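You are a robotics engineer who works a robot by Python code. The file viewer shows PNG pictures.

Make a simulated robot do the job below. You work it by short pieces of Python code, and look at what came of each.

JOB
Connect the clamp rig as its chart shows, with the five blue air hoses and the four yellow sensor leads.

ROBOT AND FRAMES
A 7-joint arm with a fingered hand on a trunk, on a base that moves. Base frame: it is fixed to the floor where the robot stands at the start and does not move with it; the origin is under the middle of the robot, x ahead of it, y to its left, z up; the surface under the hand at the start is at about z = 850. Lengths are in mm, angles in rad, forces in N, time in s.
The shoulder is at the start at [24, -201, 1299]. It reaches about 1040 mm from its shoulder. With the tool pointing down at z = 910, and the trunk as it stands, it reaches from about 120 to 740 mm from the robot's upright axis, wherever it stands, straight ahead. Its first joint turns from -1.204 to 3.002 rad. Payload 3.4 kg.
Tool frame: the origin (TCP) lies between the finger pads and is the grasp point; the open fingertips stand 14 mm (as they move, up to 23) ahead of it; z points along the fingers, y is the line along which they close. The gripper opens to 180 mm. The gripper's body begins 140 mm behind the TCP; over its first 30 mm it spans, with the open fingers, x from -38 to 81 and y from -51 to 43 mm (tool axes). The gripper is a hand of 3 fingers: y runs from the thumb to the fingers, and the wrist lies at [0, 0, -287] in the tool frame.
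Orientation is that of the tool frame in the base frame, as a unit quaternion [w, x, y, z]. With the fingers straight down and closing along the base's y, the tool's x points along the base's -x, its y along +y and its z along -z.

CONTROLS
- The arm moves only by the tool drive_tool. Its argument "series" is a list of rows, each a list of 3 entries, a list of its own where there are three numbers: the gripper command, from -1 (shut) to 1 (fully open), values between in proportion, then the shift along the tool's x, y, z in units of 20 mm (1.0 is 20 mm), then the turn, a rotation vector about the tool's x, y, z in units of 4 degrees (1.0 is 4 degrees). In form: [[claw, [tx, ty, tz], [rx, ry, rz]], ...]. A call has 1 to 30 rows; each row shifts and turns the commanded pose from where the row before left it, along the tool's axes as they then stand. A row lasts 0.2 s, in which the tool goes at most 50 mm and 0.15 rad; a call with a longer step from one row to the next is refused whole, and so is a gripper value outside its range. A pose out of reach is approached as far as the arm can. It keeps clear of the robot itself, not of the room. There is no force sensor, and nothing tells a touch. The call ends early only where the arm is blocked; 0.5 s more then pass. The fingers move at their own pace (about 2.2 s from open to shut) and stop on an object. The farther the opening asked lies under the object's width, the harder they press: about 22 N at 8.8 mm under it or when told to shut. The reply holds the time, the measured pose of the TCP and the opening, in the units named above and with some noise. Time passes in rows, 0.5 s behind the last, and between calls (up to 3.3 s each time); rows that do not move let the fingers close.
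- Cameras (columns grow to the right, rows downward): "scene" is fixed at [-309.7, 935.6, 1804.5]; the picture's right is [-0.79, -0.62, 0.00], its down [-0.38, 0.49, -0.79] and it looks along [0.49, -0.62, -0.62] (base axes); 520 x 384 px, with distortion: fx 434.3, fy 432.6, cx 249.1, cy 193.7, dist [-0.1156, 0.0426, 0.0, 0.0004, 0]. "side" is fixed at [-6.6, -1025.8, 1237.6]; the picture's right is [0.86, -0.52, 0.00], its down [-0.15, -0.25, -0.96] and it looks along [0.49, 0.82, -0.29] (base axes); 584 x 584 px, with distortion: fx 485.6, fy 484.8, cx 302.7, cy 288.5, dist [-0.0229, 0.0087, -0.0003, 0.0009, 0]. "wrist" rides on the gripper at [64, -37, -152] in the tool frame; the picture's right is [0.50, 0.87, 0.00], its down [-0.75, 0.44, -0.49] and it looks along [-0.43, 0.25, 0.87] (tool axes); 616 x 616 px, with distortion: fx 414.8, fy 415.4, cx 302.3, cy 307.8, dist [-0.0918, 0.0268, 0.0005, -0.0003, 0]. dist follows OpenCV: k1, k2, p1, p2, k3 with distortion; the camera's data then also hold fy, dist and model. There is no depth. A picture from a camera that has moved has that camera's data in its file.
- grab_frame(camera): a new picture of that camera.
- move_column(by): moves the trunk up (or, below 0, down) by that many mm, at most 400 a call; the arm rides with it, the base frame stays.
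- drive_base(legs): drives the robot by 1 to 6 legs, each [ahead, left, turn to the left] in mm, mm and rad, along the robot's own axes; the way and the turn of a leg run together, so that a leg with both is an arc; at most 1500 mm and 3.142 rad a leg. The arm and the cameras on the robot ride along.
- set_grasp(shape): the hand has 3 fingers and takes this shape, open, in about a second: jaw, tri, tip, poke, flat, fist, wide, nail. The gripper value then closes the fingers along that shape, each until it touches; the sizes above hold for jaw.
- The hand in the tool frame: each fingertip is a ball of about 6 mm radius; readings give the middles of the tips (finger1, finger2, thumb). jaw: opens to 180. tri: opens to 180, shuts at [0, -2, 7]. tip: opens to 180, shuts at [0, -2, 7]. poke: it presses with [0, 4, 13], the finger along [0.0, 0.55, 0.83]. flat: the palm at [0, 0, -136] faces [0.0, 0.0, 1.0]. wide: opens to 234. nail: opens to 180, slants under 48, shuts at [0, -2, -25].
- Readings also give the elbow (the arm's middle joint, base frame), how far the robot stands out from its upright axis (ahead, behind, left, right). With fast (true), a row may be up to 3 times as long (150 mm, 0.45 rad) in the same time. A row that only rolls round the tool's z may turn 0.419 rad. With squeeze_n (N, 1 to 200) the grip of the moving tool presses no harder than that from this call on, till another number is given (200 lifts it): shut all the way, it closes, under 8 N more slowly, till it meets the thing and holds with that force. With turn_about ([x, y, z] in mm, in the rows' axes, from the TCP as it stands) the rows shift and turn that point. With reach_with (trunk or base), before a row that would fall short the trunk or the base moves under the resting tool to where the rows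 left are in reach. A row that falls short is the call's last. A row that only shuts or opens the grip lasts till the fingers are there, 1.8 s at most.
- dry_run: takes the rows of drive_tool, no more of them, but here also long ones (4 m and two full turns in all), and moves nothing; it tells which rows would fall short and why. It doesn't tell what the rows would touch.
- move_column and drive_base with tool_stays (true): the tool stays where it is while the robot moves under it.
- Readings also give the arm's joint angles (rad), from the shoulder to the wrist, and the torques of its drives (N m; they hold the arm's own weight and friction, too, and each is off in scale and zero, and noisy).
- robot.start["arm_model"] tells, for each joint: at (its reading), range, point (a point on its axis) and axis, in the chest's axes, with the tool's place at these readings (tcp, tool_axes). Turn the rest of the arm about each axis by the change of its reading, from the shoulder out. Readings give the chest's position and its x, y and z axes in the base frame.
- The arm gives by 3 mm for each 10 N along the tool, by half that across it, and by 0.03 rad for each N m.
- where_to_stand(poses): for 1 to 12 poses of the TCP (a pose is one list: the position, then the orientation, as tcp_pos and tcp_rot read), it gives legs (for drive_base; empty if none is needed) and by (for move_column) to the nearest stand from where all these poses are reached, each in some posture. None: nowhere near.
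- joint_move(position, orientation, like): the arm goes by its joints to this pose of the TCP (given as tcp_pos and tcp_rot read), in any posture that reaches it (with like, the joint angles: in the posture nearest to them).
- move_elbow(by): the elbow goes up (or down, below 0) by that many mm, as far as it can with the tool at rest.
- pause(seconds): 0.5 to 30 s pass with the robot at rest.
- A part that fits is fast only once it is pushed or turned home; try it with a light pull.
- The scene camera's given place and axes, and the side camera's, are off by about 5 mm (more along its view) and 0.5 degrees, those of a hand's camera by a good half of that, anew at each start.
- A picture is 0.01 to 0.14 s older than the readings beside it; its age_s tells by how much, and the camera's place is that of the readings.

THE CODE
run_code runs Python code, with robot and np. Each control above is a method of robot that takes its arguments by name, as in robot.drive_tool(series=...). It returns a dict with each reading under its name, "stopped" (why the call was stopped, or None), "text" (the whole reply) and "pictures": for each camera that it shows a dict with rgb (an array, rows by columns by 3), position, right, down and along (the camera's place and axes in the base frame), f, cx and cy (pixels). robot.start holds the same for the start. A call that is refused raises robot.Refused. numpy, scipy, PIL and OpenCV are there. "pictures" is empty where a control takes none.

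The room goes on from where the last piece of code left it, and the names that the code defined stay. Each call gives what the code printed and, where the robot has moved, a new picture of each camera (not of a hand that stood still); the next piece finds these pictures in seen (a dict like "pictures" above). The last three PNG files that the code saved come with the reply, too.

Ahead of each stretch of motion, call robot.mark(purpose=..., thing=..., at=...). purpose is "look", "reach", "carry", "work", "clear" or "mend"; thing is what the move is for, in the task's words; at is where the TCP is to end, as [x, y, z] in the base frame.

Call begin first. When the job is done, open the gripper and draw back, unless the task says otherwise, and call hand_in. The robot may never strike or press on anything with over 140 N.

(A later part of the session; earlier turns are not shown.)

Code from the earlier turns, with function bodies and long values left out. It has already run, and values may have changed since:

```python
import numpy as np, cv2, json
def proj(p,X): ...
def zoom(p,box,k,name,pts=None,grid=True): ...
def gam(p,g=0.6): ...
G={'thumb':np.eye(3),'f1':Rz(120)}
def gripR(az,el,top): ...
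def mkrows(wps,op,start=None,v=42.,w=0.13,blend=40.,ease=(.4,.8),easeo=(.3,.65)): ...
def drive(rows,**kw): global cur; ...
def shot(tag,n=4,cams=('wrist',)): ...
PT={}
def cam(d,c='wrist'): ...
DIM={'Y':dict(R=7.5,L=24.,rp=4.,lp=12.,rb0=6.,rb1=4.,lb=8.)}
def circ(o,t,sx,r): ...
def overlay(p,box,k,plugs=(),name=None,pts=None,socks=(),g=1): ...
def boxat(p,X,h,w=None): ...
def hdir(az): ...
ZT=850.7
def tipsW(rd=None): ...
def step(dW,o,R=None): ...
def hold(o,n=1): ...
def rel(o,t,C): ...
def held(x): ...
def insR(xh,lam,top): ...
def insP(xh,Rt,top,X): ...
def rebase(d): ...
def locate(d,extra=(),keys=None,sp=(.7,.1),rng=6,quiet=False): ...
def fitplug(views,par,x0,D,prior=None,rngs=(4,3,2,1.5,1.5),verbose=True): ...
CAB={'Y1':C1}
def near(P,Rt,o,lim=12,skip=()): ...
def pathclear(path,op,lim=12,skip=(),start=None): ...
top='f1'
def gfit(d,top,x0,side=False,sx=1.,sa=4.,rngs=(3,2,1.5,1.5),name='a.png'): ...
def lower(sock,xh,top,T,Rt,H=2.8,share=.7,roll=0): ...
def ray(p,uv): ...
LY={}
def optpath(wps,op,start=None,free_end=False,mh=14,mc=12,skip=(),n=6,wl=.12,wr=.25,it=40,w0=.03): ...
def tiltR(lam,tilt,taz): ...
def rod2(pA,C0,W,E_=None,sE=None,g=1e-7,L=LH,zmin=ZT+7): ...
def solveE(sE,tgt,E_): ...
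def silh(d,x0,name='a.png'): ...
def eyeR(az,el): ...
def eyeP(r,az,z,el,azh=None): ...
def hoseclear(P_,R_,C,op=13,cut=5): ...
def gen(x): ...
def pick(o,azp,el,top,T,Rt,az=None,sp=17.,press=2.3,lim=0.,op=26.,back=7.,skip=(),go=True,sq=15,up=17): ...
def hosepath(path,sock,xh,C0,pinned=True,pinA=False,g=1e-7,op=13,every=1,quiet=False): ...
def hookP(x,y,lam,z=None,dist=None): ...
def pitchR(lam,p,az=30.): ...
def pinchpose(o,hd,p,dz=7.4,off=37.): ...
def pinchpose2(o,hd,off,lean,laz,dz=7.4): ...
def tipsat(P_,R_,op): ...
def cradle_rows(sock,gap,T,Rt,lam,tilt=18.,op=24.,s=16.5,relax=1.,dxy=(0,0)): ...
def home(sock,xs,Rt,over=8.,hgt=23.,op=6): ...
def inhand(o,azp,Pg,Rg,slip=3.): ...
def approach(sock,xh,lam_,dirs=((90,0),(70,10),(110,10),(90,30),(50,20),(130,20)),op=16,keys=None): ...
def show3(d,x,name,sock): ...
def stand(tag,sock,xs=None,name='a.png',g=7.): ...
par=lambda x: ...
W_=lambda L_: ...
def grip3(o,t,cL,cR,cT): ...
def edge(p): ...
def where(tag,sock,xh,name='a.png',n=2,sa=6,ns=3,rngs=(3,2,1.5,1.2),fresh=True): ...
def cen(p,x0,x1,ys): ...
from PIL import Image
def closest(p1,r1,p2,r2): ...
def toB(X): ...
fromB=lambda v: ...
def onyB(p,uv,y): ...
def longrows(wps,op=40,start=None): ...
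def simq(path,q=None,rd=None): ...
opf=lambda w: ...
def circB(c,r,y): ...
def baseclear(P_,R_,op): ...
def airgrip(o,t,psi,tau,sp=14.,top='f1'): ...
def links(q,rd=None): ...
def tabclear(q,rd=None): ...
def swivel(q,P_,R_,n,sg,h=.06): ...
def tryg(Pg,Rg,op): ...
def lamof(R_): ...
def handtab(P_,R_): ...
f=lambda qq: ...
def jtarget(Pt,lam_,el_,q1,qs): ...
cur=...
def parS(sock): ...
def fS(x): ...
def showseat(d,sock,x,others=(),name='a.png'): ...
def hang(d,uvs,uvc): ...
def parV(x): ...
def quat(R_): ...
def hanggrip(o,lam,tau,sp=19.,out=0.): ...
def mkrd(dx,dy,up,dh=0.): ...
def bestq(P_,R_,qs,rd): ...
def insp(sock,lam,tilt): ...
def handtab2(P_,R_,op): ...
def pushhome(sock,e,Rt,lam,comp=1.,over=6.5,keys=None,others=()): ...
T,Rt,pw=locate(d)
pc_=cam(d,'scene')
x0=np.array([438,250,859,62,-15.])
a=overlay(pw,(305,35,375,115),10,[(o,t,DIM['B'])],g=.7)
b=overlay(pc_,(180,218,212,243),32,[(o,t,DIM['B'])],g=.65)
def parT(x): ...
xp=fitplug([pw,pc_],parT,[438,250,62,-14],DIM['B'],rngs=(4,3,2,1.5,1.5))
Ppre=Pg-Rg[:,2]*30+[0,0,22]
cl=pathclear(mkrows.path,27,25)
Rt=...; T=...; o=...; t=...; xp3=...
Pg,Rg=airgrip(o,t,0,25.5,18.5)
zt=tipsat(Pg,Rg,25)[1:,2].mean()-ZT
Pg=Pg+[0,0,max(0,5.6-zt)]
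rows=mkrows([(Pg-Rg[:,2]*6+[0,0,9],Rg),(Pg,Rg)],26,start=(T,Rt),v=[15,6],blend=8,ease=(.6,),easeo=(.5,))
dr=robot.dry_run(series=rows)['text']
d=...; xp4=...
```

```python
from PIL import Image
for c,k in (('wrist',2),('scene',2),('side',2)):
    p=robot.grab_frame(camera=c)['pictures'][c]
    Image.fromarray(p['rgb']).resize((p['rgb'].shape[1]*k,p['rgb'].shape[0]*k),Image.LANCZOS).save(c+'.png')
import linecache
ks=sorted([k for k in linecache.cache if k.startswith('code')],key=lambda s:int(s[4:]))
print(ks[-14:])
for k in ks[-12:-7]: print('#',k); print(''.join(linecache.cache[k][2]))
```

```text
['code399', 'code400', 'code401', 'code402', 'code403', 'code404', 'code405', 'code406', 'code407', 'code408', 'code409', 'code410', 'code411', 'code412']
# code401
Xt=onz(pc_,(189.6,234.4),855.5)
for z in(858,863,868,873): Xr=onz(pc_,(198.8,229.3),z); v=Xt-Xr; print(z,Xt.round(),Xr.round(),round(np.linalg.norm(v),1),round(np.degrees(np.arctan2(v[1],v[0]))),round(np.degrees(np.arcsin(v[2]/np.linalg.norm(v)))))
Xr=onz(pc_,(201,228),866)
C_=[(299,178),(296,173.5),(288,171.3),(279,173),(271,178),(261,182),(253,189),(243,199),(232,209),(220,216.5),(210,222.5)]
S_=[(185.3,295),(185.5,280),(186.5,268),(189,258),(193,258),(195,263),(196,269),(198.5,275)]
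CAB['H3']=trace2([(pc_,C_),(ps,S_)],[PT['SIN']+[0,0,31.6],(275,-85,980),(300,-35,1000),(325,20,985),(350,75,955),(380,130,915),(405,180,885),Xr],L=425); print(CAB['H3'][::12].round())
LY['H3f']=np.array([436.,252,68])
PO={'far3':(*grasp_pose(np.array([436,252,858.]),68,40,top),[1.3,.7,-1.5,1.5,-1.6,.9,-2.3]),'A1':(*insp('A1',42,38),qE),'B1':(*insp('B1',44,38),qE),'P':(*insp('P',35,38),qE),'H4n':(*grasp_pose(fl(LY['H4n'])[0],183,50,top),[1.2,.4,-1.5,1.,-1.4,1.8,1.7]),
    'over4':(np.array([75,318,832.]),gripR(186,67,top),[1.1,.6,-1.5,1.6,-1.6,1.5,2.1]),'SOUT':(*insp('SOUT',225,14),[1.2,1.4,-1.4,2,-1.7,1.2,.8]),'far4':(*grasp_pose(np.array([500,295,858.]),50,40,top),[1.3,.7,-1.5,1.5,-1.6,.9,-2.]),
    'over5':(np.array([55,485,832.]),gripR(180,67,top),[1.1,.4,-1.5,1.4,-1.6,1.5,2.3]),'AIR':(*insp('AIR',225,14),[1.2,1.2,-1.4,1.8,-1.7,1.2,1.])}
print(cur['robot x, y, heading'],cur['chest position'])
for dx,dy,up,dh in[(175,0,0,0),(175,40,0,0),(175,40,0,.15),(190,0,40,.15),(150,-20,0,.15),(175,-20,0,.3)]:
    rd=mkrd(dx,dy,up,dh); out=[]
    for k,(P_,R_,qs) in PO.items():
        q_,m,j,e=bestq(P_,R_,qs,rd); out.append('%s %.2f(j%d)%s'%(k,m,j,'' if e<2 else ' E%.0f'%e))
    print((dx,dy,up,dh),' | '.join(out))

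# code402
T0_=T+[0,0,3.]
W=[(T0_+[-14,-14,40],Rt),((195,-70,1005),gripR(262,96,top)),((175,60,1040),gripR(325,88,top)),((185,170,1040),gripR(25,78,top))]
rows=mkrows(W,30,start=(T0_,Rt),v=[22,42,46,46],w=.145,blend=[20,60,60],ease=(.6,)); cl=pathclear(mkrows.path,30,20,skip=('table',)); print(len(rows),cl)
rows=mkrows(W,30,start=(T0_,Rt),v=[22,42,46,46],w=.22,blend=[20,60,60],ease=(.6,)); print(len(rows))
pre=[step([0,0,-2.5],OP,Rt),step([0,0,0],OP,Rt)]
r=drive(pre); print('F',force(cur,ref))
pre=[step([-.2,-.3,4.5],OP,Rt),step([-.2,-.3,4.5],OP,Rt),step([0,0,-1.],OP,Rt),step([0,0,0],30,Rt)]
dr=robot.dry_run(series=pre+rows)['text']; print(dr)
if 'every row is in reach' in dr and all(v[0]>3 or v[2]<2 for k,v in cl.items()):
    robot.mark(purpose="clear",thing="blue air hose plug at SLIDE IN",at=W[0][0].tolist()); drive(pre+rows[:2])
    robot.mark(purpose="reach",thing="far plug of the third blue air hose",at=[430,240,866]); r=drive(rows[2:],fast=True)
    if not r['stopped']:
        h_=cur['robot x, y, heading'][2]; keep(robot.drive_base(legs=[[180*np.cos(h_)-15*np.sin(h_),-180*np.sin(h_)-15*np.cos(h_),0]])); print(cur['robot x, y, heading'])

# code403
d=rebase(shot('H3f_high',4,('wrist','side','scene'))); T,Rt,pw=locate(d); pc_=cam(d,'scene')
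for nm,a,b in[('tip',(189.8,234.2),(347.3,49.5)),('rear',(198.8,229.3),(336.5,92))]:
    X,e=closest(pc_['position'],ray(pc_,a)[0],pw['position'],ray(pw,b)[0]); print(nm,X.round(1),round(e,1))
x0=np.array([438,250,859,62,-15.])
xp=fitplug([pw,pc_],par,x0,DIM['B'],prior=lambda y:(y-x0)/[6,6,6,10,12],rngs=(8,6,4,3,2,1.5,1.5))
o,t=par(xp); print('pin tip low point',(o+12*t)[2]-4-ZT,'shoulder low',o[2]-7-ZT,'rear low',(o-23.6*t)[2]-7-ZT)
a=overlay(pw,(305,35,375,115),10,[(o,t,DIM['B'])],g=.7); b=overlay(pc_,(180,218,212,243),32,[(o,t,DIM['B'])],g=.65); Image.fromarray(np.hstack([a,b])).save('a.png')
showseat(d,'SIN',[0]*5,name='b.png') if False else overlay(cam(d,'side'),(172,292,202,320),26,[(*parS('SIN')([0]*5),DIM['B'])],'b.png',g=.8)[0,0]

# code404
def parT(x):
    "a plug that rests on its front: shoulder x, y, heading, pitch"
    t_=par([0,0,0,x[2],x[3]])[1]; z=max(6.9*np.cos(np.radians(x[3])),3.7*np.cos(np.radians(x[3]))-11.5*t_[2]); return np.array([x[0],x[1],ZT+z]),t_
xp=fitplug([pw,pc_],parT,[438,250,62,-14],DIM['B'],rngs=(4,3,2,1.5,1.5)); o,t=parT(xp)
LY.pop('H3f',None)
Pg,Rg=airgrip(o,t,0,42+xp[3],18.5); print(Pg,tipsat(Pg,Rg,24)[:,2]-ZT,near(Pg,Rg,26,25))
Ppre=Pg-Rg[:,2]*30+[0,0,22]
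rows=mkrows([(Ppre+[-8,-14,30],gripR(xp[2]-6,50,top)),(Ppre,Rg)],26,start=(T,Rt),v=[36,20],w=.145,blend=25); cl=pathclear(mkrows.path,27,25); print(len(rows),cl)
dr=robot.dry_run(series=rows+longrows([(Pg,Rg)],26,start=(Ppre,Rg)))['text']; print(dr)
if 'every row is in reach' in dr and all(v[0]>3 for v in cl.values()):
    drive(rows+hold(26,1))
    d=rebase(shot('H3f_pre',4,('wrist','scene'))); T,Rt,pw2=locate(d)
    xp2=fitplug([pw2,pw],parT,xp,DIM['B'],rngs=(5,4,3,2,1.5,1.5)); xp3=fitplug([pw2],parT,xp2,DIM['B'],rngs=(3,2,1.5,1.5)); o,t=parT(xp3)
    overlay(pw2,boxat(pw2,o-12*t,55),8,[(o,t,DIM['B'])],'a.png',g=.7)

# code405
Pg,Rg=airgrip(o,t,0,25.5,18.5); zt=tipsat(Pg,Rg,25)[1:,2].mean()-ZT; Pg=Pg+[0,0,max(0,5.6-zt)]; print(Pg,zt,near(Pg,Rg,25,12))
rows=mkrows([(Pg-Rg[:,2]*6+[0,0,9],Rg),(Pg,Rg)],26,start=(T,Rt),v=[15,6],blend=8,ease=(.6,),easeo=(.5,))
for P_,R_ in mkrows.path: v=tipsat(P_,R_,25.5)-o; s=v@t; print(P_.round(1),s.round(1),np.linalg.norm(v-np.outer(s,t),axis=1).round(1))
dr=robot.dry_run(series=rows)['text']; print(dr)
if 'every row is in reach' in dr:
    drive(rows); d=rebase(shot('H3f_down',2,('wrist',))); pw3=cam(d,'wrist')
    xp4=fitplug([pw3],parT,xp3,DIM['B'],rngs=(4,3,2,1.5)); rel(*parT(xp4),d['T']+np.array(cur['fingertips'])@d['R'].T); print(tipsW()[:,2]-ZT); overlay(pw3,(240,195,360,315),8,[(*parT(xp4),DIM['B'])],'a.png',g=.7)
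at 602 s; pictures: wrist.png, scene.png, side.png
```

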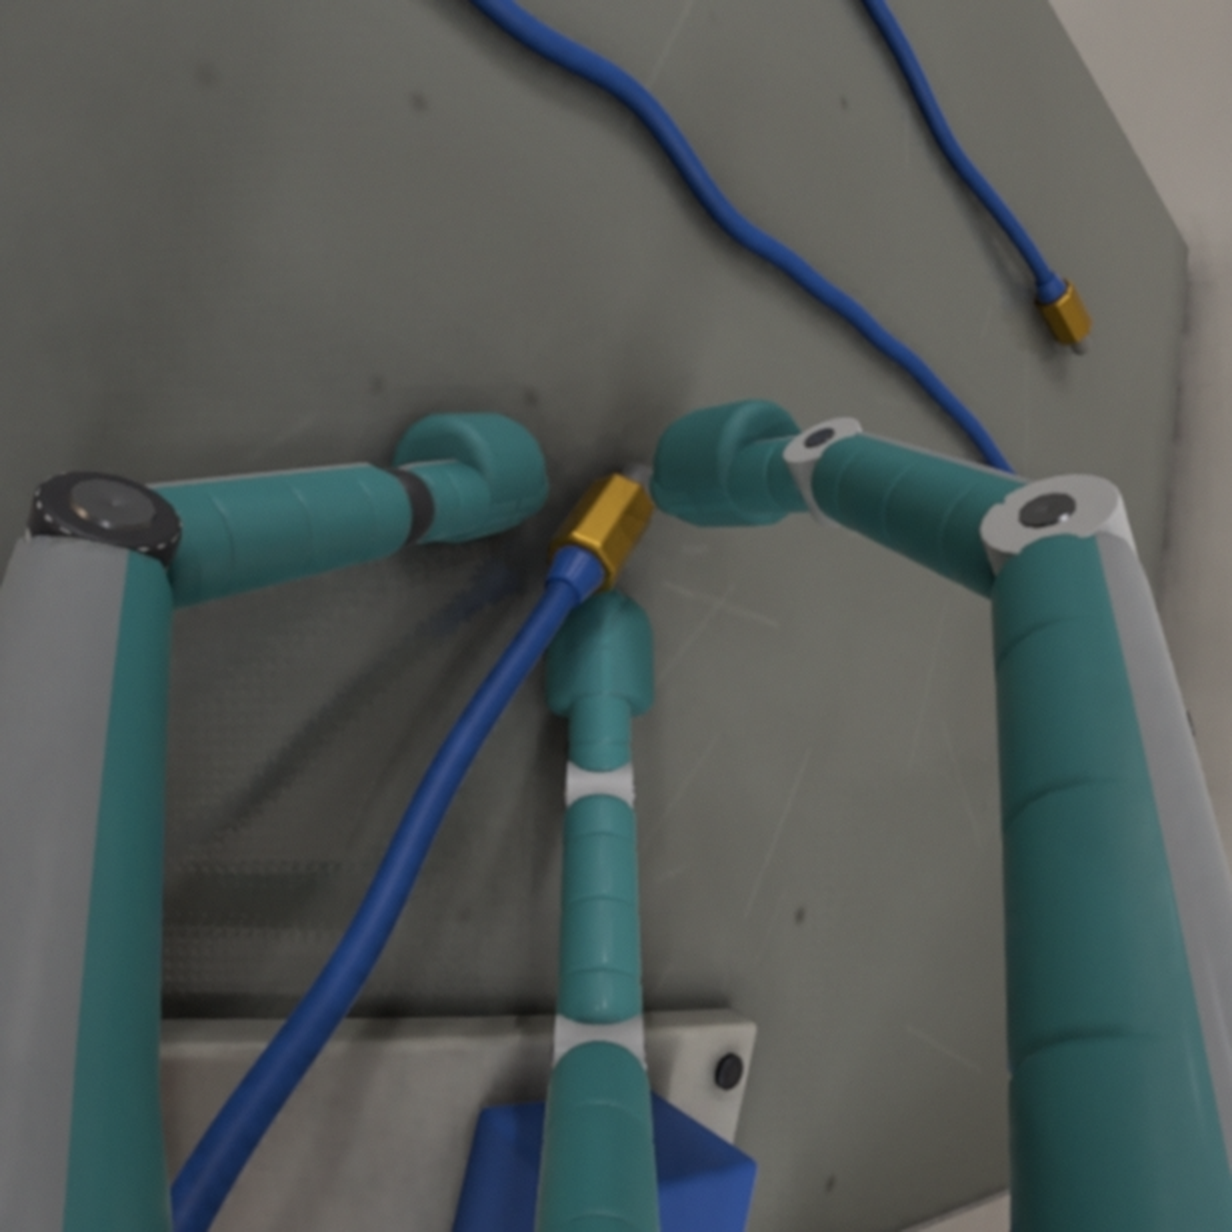

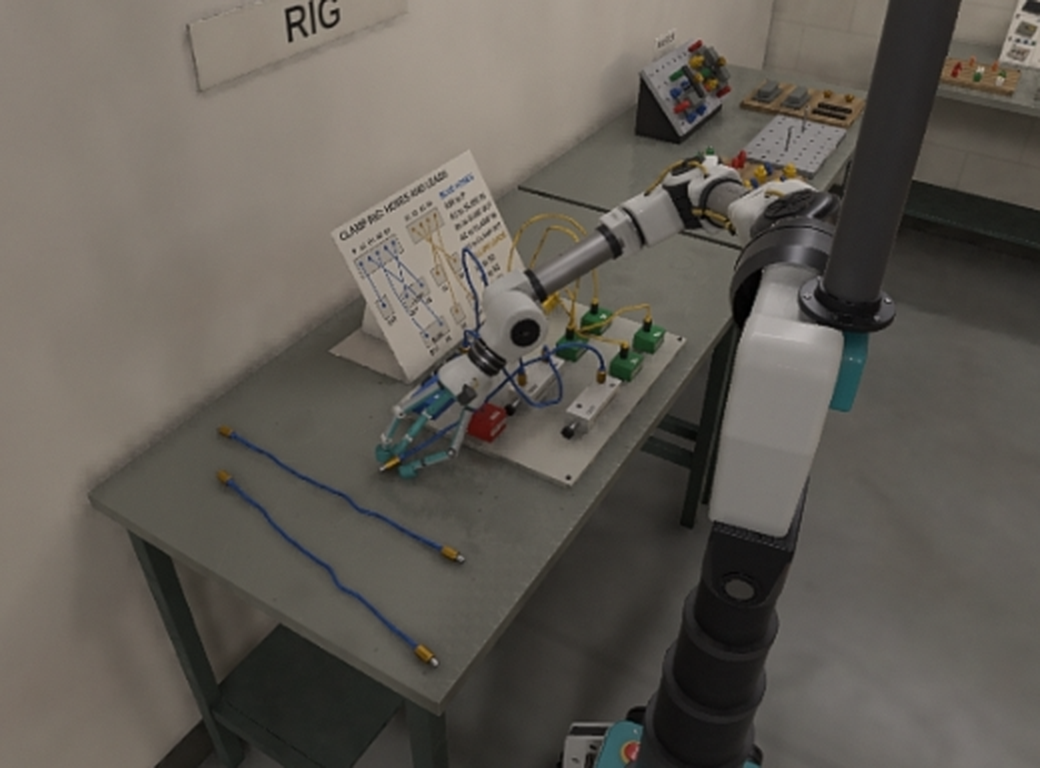

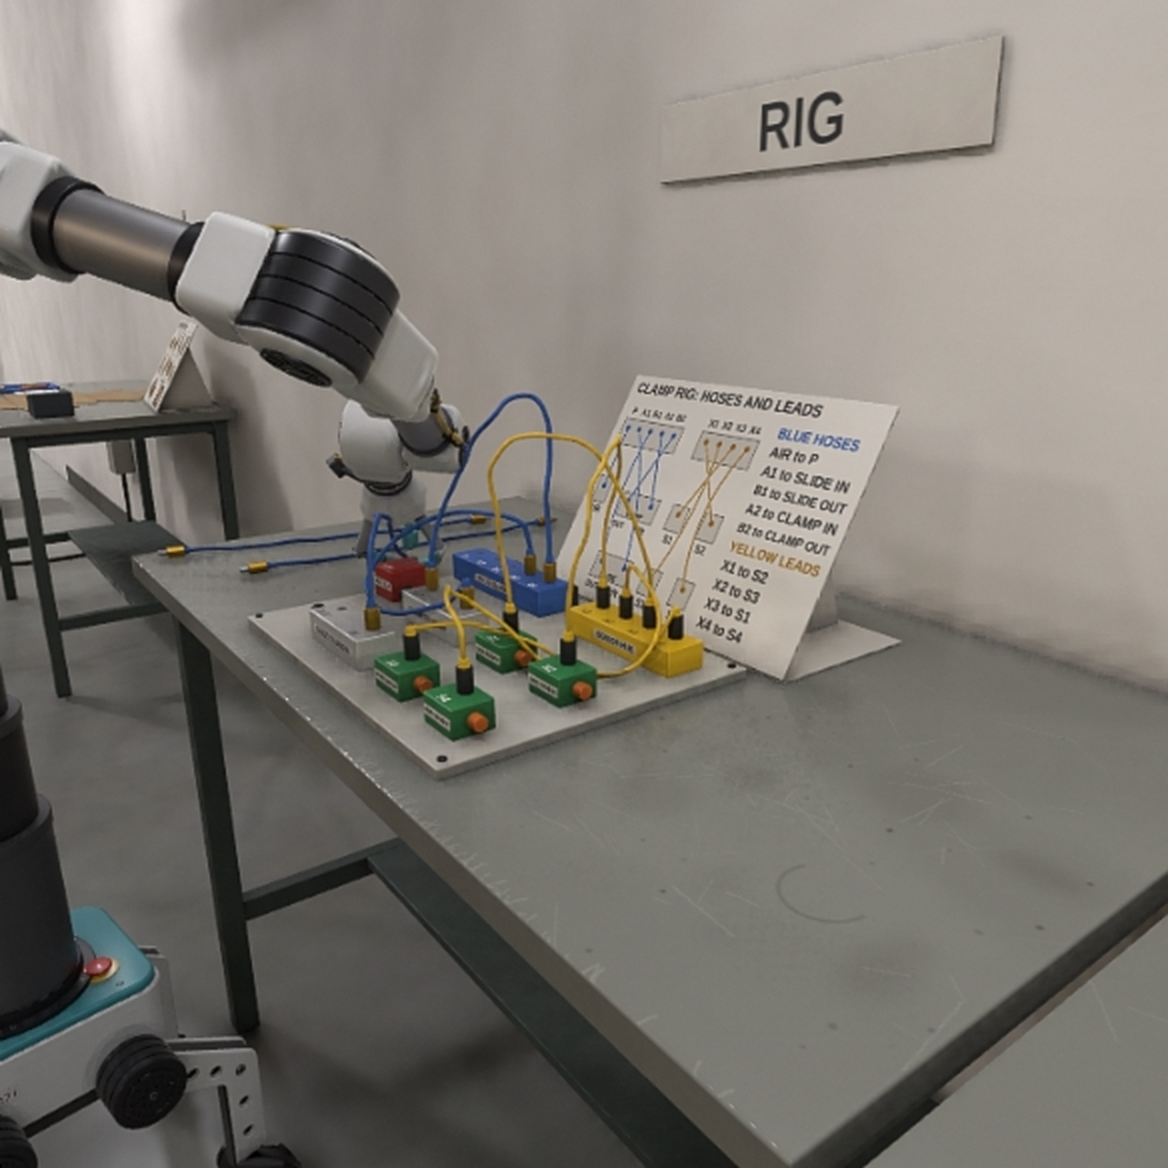

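```python
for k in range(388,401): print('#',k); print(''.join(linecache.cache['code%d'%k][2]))
o,t=parT(xp4); C=d['T']+np.array(cur['fingertips'])@d['R'].T; rel(o,t,C); print(C, C[:,2]-ZT)
```

```text
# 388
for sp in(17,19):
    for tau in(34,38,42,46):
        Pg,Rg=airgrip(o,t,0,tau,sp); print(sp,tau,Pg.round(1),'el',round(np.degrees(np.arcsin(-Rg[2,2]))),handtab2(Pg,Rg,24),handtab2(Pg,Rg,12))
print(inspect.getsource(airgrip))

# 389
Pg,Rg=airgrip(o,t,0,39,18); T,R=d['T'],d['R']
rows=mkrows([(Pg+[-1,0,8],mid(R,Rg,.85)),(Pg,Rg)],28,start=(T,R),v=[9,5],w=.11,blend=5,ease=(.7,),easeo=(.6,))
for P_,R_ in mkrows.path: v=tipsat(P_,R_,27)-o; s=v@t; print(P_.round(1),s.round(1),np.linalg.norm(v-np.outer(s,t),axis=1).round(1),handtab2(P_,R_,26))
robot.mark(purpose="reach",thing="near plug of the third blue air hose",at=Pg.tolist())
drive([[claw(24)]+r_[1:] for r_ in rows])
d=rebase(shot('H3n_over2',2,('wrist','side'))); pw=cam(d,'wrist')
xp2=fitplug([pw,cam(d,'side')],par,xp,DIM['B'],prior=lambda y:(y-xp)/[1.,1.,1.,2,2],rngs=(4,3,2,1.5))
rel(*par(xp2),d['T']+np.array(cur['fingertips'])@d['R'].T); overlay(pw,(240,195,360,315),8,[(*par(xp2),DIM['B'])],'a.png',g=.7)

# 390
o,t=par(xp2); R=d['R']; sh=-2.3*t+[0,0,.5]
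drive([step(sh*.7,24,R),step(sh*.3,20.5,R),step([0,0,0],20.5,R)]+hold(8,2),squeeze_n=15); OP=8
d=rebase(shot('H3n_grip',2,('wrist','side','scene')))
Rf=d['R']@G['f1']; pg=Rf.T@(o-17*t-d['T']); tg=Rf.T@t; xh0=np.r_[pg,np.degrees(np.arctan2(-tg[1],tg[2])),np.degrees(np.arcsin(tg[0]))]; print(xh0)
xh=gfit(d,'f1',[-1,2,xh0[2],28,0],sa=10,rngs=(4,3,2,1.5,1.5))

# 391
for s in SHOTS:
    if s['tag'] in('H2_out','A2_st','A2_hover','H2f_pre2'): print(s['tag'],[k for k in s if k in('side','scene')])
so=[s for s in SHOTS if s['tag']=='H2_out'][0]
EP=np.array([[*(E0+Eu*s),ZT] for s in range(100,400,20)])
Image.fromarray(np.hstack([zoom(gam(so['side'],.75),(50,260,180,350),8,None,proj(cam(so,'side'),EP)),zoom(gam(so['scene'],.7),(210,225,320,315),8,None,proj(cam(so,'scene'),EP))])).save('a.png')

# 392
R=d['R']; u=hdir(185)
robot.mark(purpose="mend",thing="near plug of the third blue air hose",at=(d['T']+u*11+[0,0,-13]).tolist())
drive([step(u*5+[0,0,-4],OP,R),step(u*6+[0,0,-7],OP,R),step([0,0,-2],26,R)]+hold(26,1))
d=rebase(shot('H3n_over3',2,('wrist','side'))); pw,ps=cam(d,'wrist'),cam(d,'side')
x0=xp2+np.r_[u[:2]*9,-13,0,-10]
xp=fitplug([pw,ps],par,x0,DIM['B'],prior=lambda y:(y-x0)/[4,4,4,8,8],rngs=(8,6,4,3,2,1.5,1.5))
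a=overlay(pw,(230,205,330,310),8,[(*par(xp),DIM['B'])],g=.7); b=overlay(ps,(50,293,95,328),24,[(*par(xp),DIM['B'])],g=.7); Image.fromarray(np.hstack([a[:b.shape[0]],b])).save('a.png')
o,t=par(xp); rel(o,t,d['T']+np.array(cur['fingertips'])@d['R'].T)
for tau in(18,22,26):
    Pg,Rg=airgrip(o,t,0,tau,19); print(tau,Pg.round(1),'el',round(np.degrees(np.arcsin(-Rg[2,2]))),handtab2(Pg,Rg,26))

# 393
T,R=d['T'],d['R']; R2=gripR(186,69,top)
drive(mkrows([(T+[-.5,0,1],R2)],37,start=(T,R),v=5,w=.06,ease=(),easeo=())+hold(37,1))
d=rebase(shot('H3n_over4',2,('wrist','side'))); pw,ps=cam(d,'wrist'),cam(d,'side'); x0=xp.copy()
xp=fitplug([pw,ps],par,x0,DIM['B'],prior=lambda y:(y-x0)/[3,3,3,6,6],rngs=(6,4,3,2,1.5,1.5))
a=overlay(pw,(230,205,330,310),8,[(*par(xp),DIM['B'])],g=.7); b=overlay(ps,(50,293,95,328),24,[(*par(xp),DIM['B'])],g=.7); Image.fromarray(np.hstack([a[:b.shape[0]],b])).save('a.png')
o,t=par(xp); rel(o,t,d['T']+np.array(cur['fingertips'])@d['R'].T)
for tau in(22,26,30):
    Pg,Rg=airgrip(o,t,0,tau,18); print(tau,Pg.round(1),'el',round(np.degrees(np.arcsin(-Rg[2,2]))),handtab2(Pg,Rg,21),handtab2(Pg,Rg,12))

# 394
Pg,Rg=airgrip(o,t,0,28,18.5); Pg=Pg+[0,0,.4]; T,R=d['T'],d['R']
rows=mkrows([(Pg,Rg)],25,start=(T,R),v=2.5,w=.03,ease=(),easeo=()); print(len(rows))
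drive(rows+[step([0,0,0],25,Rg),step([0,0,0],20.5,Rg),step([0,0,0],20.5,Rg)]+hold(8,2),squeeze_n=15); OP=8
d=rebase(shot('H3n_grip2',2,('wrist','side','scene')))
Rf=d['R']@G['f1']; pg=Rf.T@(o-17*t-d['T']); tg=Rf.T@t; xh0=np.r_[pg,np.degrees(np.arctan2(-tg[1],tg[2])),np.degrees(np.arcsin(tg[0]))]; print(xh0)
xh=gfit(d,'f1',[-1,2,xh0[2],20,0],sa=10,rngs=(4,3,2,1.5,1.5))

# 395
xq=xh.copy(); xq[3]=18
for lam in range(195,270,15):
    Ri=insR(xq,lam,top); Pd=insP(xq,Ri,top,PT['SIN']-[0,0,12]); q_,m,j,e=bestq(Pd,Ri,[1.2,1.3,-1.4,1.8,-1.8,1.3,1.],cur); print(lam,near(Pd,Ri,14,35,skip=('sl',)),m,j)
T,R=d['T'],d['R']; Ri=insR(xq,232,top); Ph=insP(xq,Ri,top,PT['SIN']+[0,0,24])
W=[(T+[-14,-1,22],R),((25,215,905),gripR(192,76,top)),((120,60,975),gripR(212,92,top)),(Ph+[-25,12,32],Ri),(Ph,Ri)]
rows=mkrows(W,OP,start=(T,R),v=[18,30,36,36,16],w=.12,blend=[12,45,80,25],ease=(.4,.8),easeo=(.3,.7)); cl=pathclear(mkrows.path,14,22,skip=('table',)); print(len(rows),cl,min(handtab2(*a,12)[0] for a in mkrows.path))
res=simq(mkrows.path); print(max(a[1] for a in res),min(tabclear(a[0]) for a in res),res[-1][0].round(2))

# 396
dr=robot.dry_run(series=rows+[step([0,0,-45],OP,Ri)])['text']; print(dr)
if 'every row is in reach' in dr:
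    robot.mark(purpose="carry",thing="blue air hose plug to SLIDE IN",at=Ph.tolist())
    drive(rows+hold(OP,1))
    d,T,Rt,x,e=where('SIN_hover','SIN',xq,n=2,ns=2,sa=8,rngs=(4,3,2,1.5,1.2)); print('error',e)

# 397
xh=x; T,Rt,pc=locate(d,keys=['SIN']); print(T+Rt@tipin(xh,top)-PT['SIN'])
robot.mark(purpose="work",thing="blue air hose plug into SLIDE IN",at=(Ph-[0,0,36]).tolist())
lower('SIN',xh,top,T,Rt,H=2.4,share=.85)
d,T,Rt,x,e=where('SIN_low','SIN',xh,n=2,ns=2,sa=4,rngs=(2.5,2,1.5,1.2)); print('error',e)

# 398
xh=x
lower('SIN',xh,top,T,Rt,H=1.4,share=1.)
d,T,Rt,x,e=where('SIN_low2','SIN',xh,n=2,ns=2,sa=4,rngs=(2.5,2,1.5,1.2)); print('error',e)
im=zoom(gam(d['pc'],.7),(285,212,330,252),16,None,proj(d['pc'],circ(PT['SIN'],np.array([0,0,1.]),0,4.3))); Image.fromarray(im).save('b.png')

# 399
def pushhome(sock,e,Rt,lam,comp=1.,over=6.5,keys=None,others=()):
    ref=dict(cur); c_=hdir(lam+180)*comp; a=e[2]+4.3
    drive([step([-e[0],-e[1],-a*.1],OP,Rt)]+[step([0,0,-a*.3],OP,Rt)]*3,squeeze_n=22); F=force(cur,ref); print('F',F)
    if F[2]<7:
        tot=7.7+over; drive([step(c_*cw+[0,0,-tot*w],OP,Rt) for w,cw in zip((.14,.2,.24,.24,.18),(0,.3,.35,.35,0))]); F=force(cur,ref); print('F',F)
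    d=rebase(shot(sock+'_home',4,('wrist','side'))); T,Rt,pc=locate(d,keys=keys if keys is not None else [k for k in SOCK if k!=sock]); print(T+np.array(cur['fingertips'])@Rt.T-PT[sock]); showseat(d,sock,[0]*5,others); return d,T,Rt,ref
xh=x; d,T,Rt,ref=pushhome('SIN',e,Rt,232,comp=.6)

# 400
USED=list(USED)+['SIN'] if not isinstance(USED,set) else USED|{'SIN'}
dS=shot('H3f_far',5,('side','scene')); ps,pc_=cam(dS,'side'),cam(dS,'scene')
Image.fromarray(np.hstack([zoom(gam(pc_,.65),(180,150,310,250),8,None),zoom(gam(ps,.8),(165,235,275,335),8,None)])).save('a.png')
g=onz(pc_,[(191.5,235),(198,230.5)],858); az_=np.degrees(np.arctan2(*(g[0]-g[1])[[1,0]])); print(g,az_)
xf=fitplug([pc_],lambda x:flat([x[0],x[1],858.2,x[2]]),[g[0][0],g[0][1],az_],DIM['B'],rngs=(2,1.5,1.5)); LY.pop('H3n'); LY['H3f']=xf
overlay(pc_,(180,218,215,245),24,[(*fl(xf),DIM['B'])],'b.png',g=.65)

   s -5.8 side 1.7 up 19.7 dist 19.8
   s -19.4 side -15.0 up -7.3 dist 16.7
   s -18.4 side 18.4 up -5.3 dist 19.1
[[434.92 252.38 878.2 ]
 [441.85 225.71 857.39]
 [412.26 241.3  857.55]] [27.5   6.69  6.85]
at 602 s; pictures: none, as the robot has not moved
```

```python
R=d['R']; sh=1.6*hdir(-27)+[0,0,-.8]+.3*t
drive([step(sh*.8,25,R),step(sh*.2,20.5,R),step([0,0,0],20.5,R)]+hold(8,2),squeeze_n=15); OP=8
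d=rebase(shot('H3f_grip',3,('wrist','side','scene')))
Rf=d['R']@G['f1']; pg=Rf.T@(o-17*t-d['T']); tg=Rf.T@t; xh0=np.r_[pg,np.degrees(np.arctan2(-tg[1],tg[2])),np.degrees(np.arcsin(tg[0]))]; print(xh0)
xh=gfit(d,'f1',[-1,2,xh0[2],22,0],sa=10,rngs=(4,3,2,1.5,1.5)); print(cur['fingertips'],cur['opening'])
```

```text
t 603.1 stopped None tcp [430.4, 233.1, 866.5] [-0.112, 0.634, 0.667, 0.376] open 17.8 tips [[11.0, 6.4, 5.8], [-11.0, 7.1, 6.5], [-0.5, -11.6, 6.4]]
   q [1.042, 1.086, -1.588, 1.763, -1.796, 0.347, -2.274] tq [14.14, 7.6, 8.32, 4.21, 0.49, -0.39, 0.2] elbow [196.6, -241.5, 1214.3] chest [-130.8, 205.0, 1325.0]
[-1.6   1.45  4.21 25.94 -1.11]
fit [-0.74  0.66  4.44 22.09 -1.22] n [89] med 0.19 sd [0.29 0.21 0.8  0.98 0.58]
   s -10.7 side -1.4 up 11.8 dist 11.9
   s -17.4 side -12.1 up -6.2 dist 13.6
   s -17.1 side 9.3 up -5.5 dist 10.8
tip [ -1.35 -10.24  31.3 ]
[[11.0, 6.4, 5.8], [-11.0, 7.1, 6.5], [-0.5, -11.6, 6.4]] 17.8
at 603 s; pictures: scene, wrist, side, a.png
```

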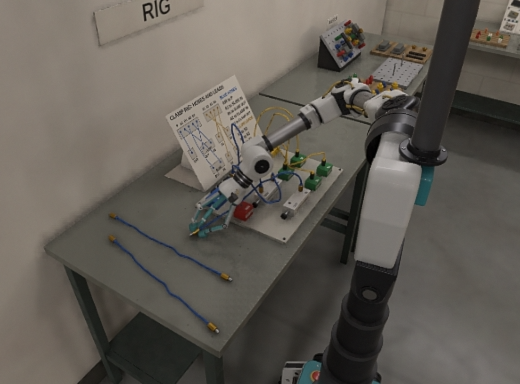

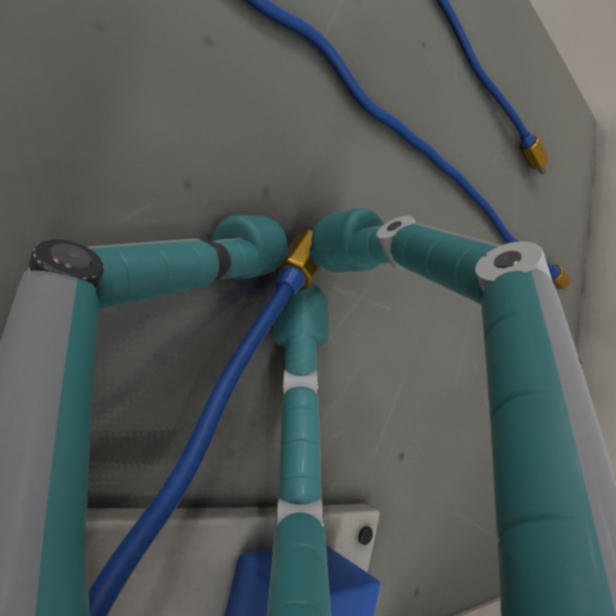

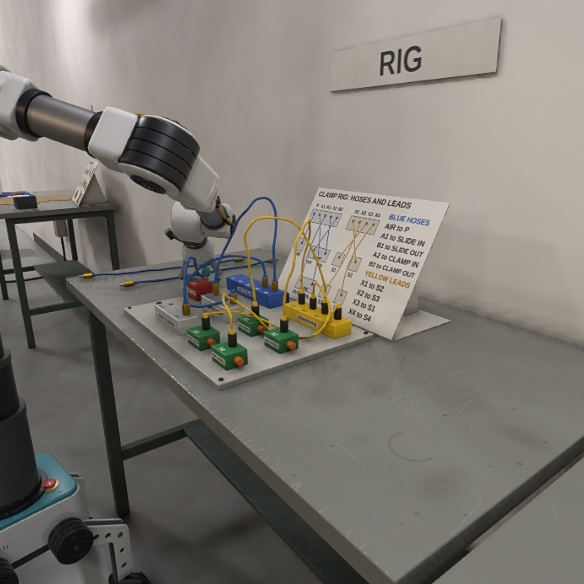

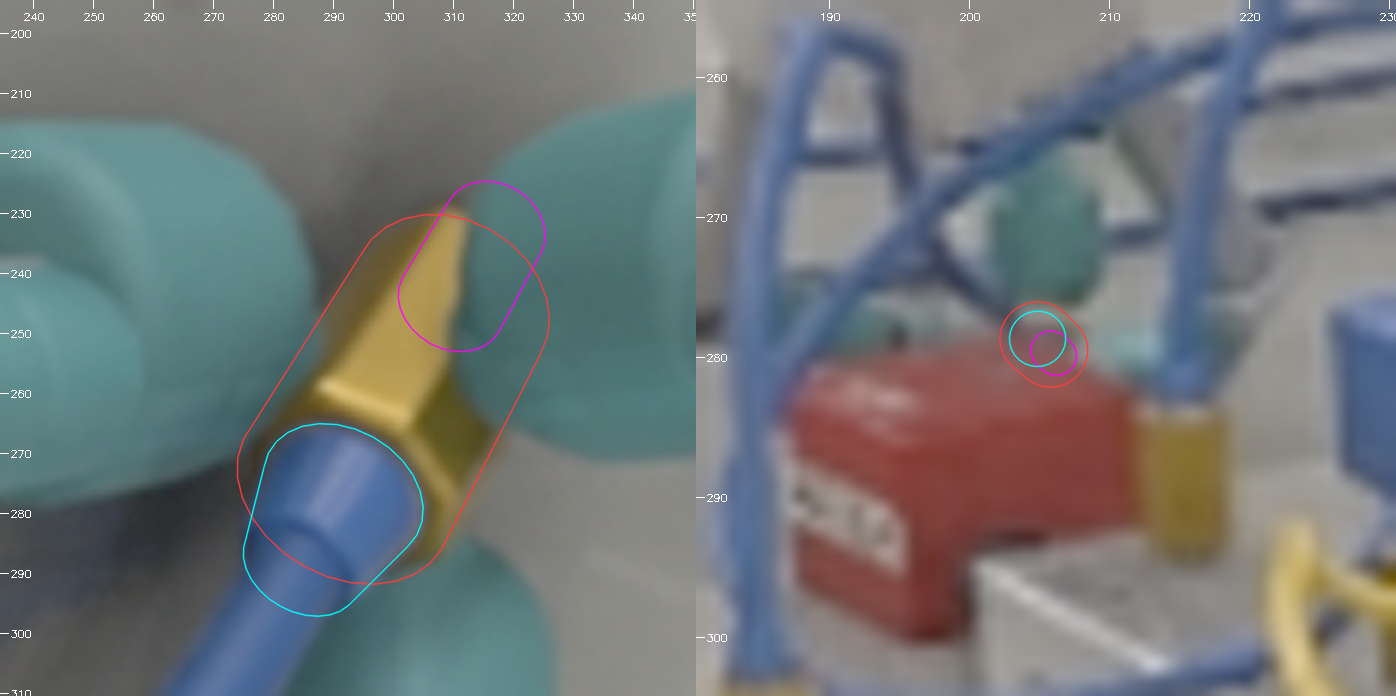

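```python
H3old=CAB.pop('H3'); xq=xh.copy(); xq[3]=16
for lam in range(15,70,8):
    Ri=insR(xq,lam,top); Pd=insP(xq,Ri,top,PT['A1']-[0,0,12]); q_,m,j,e=bestq(Pd,Ri,cur['joint angles'],cur); print(lam,near(Pd,Ri,14,35),m,j)
T,R=d['T'],d['R']; Ri=insR(xq,42,top); Ph=insP(xq,Ri,top,PT['A1']+[0,0,24]); print(Ph)
W=[(T+[-3,-8,25],gripR(63,50,top)),((448,165,950),gripR(53,78,top)),(Ph+[-6,28,22],Ri),(Ph,Ri)]
rows=mkrows(W,OP,start=(T,R),v=[16,26,26,14],w=.12,blend=[12,45,22],ease=(.4,.8),easeo=(.3,.7)); cl=pathclear(mkrows.path,14,25,skip=('table',)); print(len(rows),cl)
for P_,R_ in mkrows.path:
    o_,t_=held(xh); ow=P_+R_@G[top]@o_; tw=R_@G[top]@t_; print((ow+12*tw).round(),round(np.linalg.norm(ow-31.6*tw-PT['SIN']-[0,0,31.6])))
res=simq(mkrows.path); print(max(a[1] for a in res),res[-1][0].round(2)); print(robot.dry_run(series=rows+[step([0,0,-45],OP,Ri)])['text'])
```

```text
15 {'man': (4.2, 'f1d'), '~H2': (16.0, 'f2m')} 0.45 6
23 {'man': (4.2, 'f1d'), '~H2': (19.4, 'f2m'), 'plugA2': (34.3, 'f2m')} 0.45 6
31 {'man': (4.2, 'f1d'), '~H2': (23.6, 'f2m'), 'plugA2': (34.7, 'f2m')} 0.45 6
39 {'man': (4.2, 'f1d'), '~H2': (27.9, 'f2m')} 0.45 6
47 {'man': (4.2, 'f1d'), '~H2': (32.7, 'f2m')} 0.45 6
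55 {'man': (4.2, 'f1d')} 0.45 6
63 {'man': (4.2, 'f1d')} 0.45 6
[486.54  66.5  953.89]
15 {'man': (10.7, 'f2p', 0)}
[442. 259. 858.] 366
[440. 254. 868.] 361
[441. 243. 880.] 352
[446. 227. 890.] 342
[450. 211. 900.] 333
[454. 195. 909.] 324
[458. 178. 917.] 317
[463. 161. 924.] 310
[468. 143. 930.] 305
[473. 125. 935.] 300
[478. 106. 939.] 295
[482.  89. 936.] 289
[485.  78. 929.] 283
[486.  71. 923.] 278
[487.  68. 921.] 277
0.00039788590392400016 [ 1.49  0.75 -1.68  1.17 -1.6   1.67 -2.13]
every row is in reach
fingertips at the last pose, as now bent (base frame): [[494.0, 73.0, 900.0], [489.0, 53.0, 905.0], [474.0, 69.0, 905.0]]
at 603 s; pictures: scene, wrist, side
```

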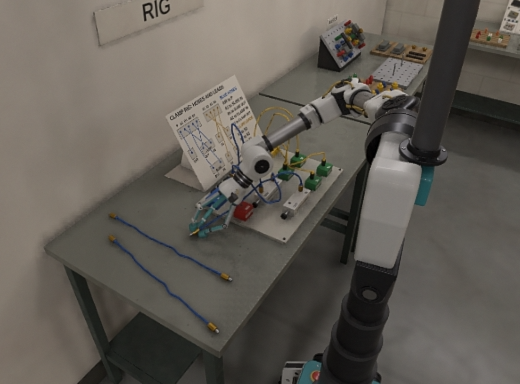

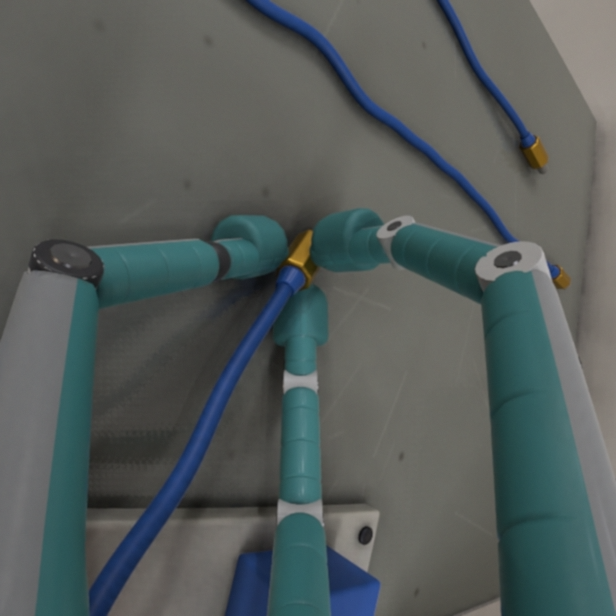

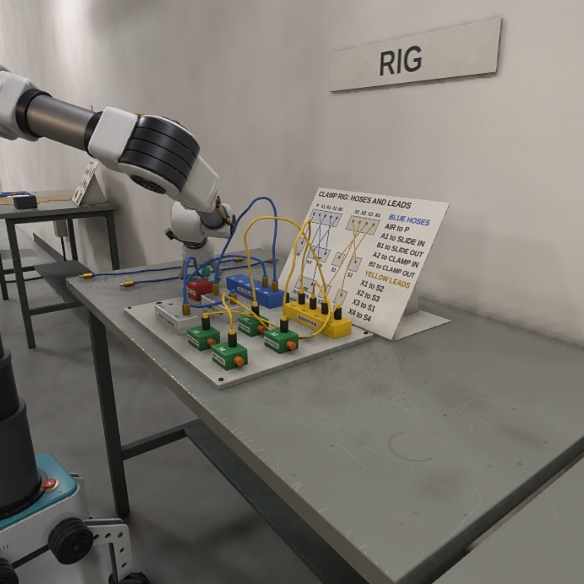

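```python
robot.mark(purpose="carry",thing="blue air hose plug to A1",at=Ph.tolist())
drive(rows+hold(OP,1))
d,T,Rt,x,e=where('A1_hover','A1',np.r_[xh[:3],18,xh[4]],n=2,ns=2,sa=8,rngs=(4,3,2,1.5,1.2)); print('error',e)
```

```text
t 607.0 stopped None tcp [485.1, 68.7, 953.5] [0.027, 0.802, 0.581, -0.137] open 17.3 tips [[10.2, 5.6, 6.7], [-11.0, 5.8, 5.5], [-0.5, -11.6, 6.4]]
   q [1.494, 0.75, -1.667, 1.189, -1.604, 1.682, -2.107] tq [24.54, 1.87, 9.27, 1.62, 0.68, 0.28, 0.08] elbow [293.3, -125.6, 1292.5] chest [-129.1, 206.9, 1323.0]
locate ['AIR', 'P'] shift [ 0.71 -0.63  0.59] turn [-0.04 -0.01  0.06] res [[-0.0, -0.1], [0.1, 0.1]]
fit [ 0.09  0.51  4.93 19.68 -1.28] n [94, 16, 5] med 0.21 sd [0.24 0.17 0.65 0.8  0.45]
   s -11.2 side -0.1 up 10.8 dist 10.8
   s -18.8 side -10.2 up -6.2 dist 12.0
   s -17.3 side 10.1 up -5.6 dist 11.5
tip - A1 [ 2.07  1.82 24.56] axis [2.88 2.29]
by the old fit [ 0.89  1.85 25.02]
error [ 2.07  1.82 24.56]
at 607 s; pictures: scene, wrist, side, a.png
```

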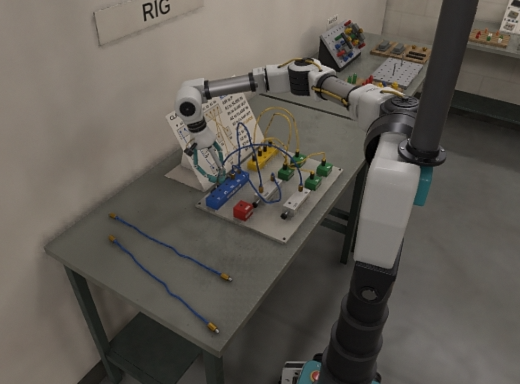

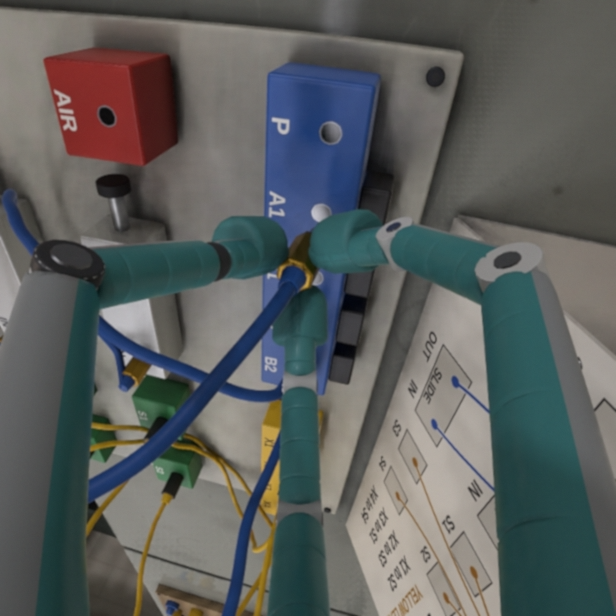

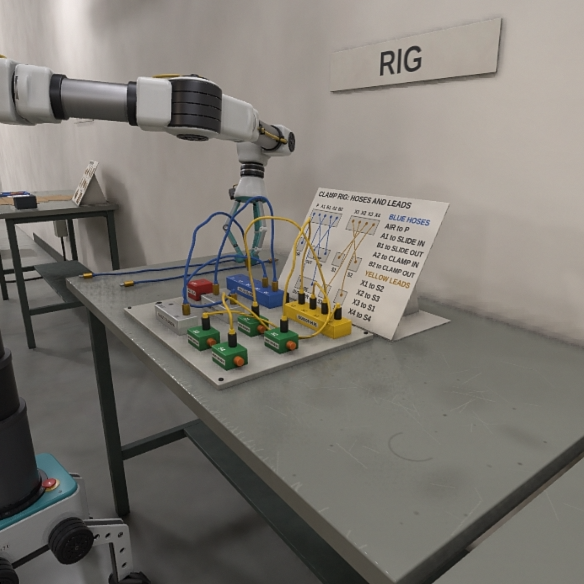

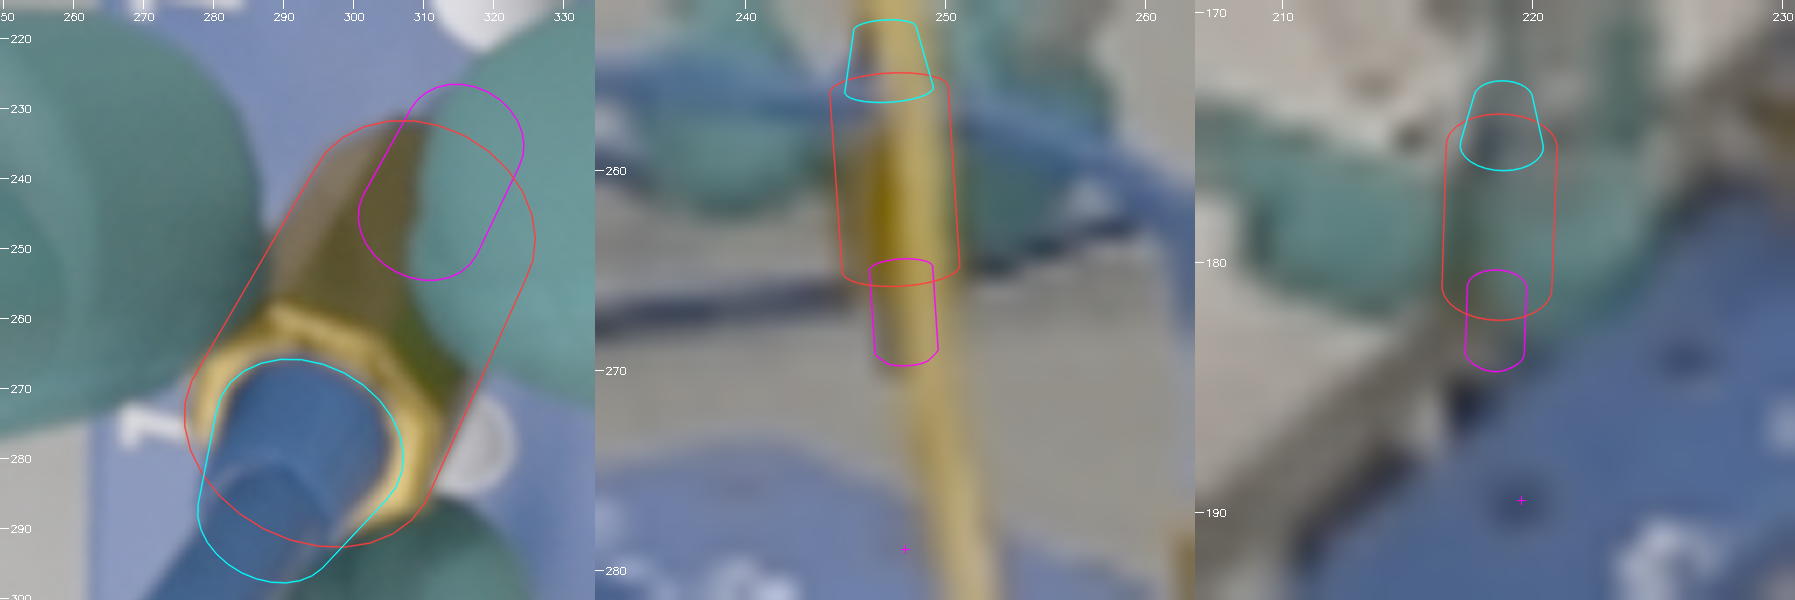

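```python
xh=x
robot.mark(purpose="work",thing="blue air hose plug into A1",at=(Ph-[0,0,36]).tolist())
lower('A1',xh,top,T,Rt,H=2.6,share=.7)
d,T,Rt,x,e=where('A1_low','A1',xh,n=2,ns=3,sa=4,rngs=(2.5,2,1.5,1.2)); print('error',e)
Image.fromarray(zoom(gam(d['pc'],.7),(285,212,335,257),16,None,proj(d['pc'],circ(PT['A1'],np.array([0,0,1.]),0,4.3)))).save('b.png')
```

```text
at depth {'man': (2.3, 'f1d')}
t 608.2 stopped None tcp [485.1, 66.3, 932.0] [0.025, 0.799, 0.58, -0.16] open 17.3 tips [[10.2, 5.6, 6.7], [-11.0, 5.8, 5.5], [-0.5, -11.6, 6.4]]
   q [1.461, 0.709, -1.681, 1.119, -1.606, 1.688, -2.136] tq [23.92, 2.08, 8.74, 1.5, 0.53, 0.12, 0.14] elbow [299.7, -109.3, 1282.0] chest [-129.0, 207.1, 1323.0]
locate ['AIR', 'P'] shift [-0.   -0.04  1.22] turn [-0.   -0.08  0.06] res [[-0.1, -0.1], [0.1, 0.1]]
fit [ 0.22  0.64  5.42 20.06 -1.28] n [95, 16, 2] med 0.19 sd [0.23 0.17 0.63 0.8  0.45]
   s -11.6 side 0.0 up 11.1 dist 11.1
   s -19.2 side -10.1 up -5.9 dist 11.7
   s -17.8 side 10.2 up -5.3 dist 11.5
tip - A1 [-0.83 -0.74  1.76] axis [0.78 1.1 ]
by the old fit [-0.85 -0.57  2.17]
error [-0.83 -0.74  1.76]
at 608 s; pictures: scene, wrist, side, a.png, b.png
```

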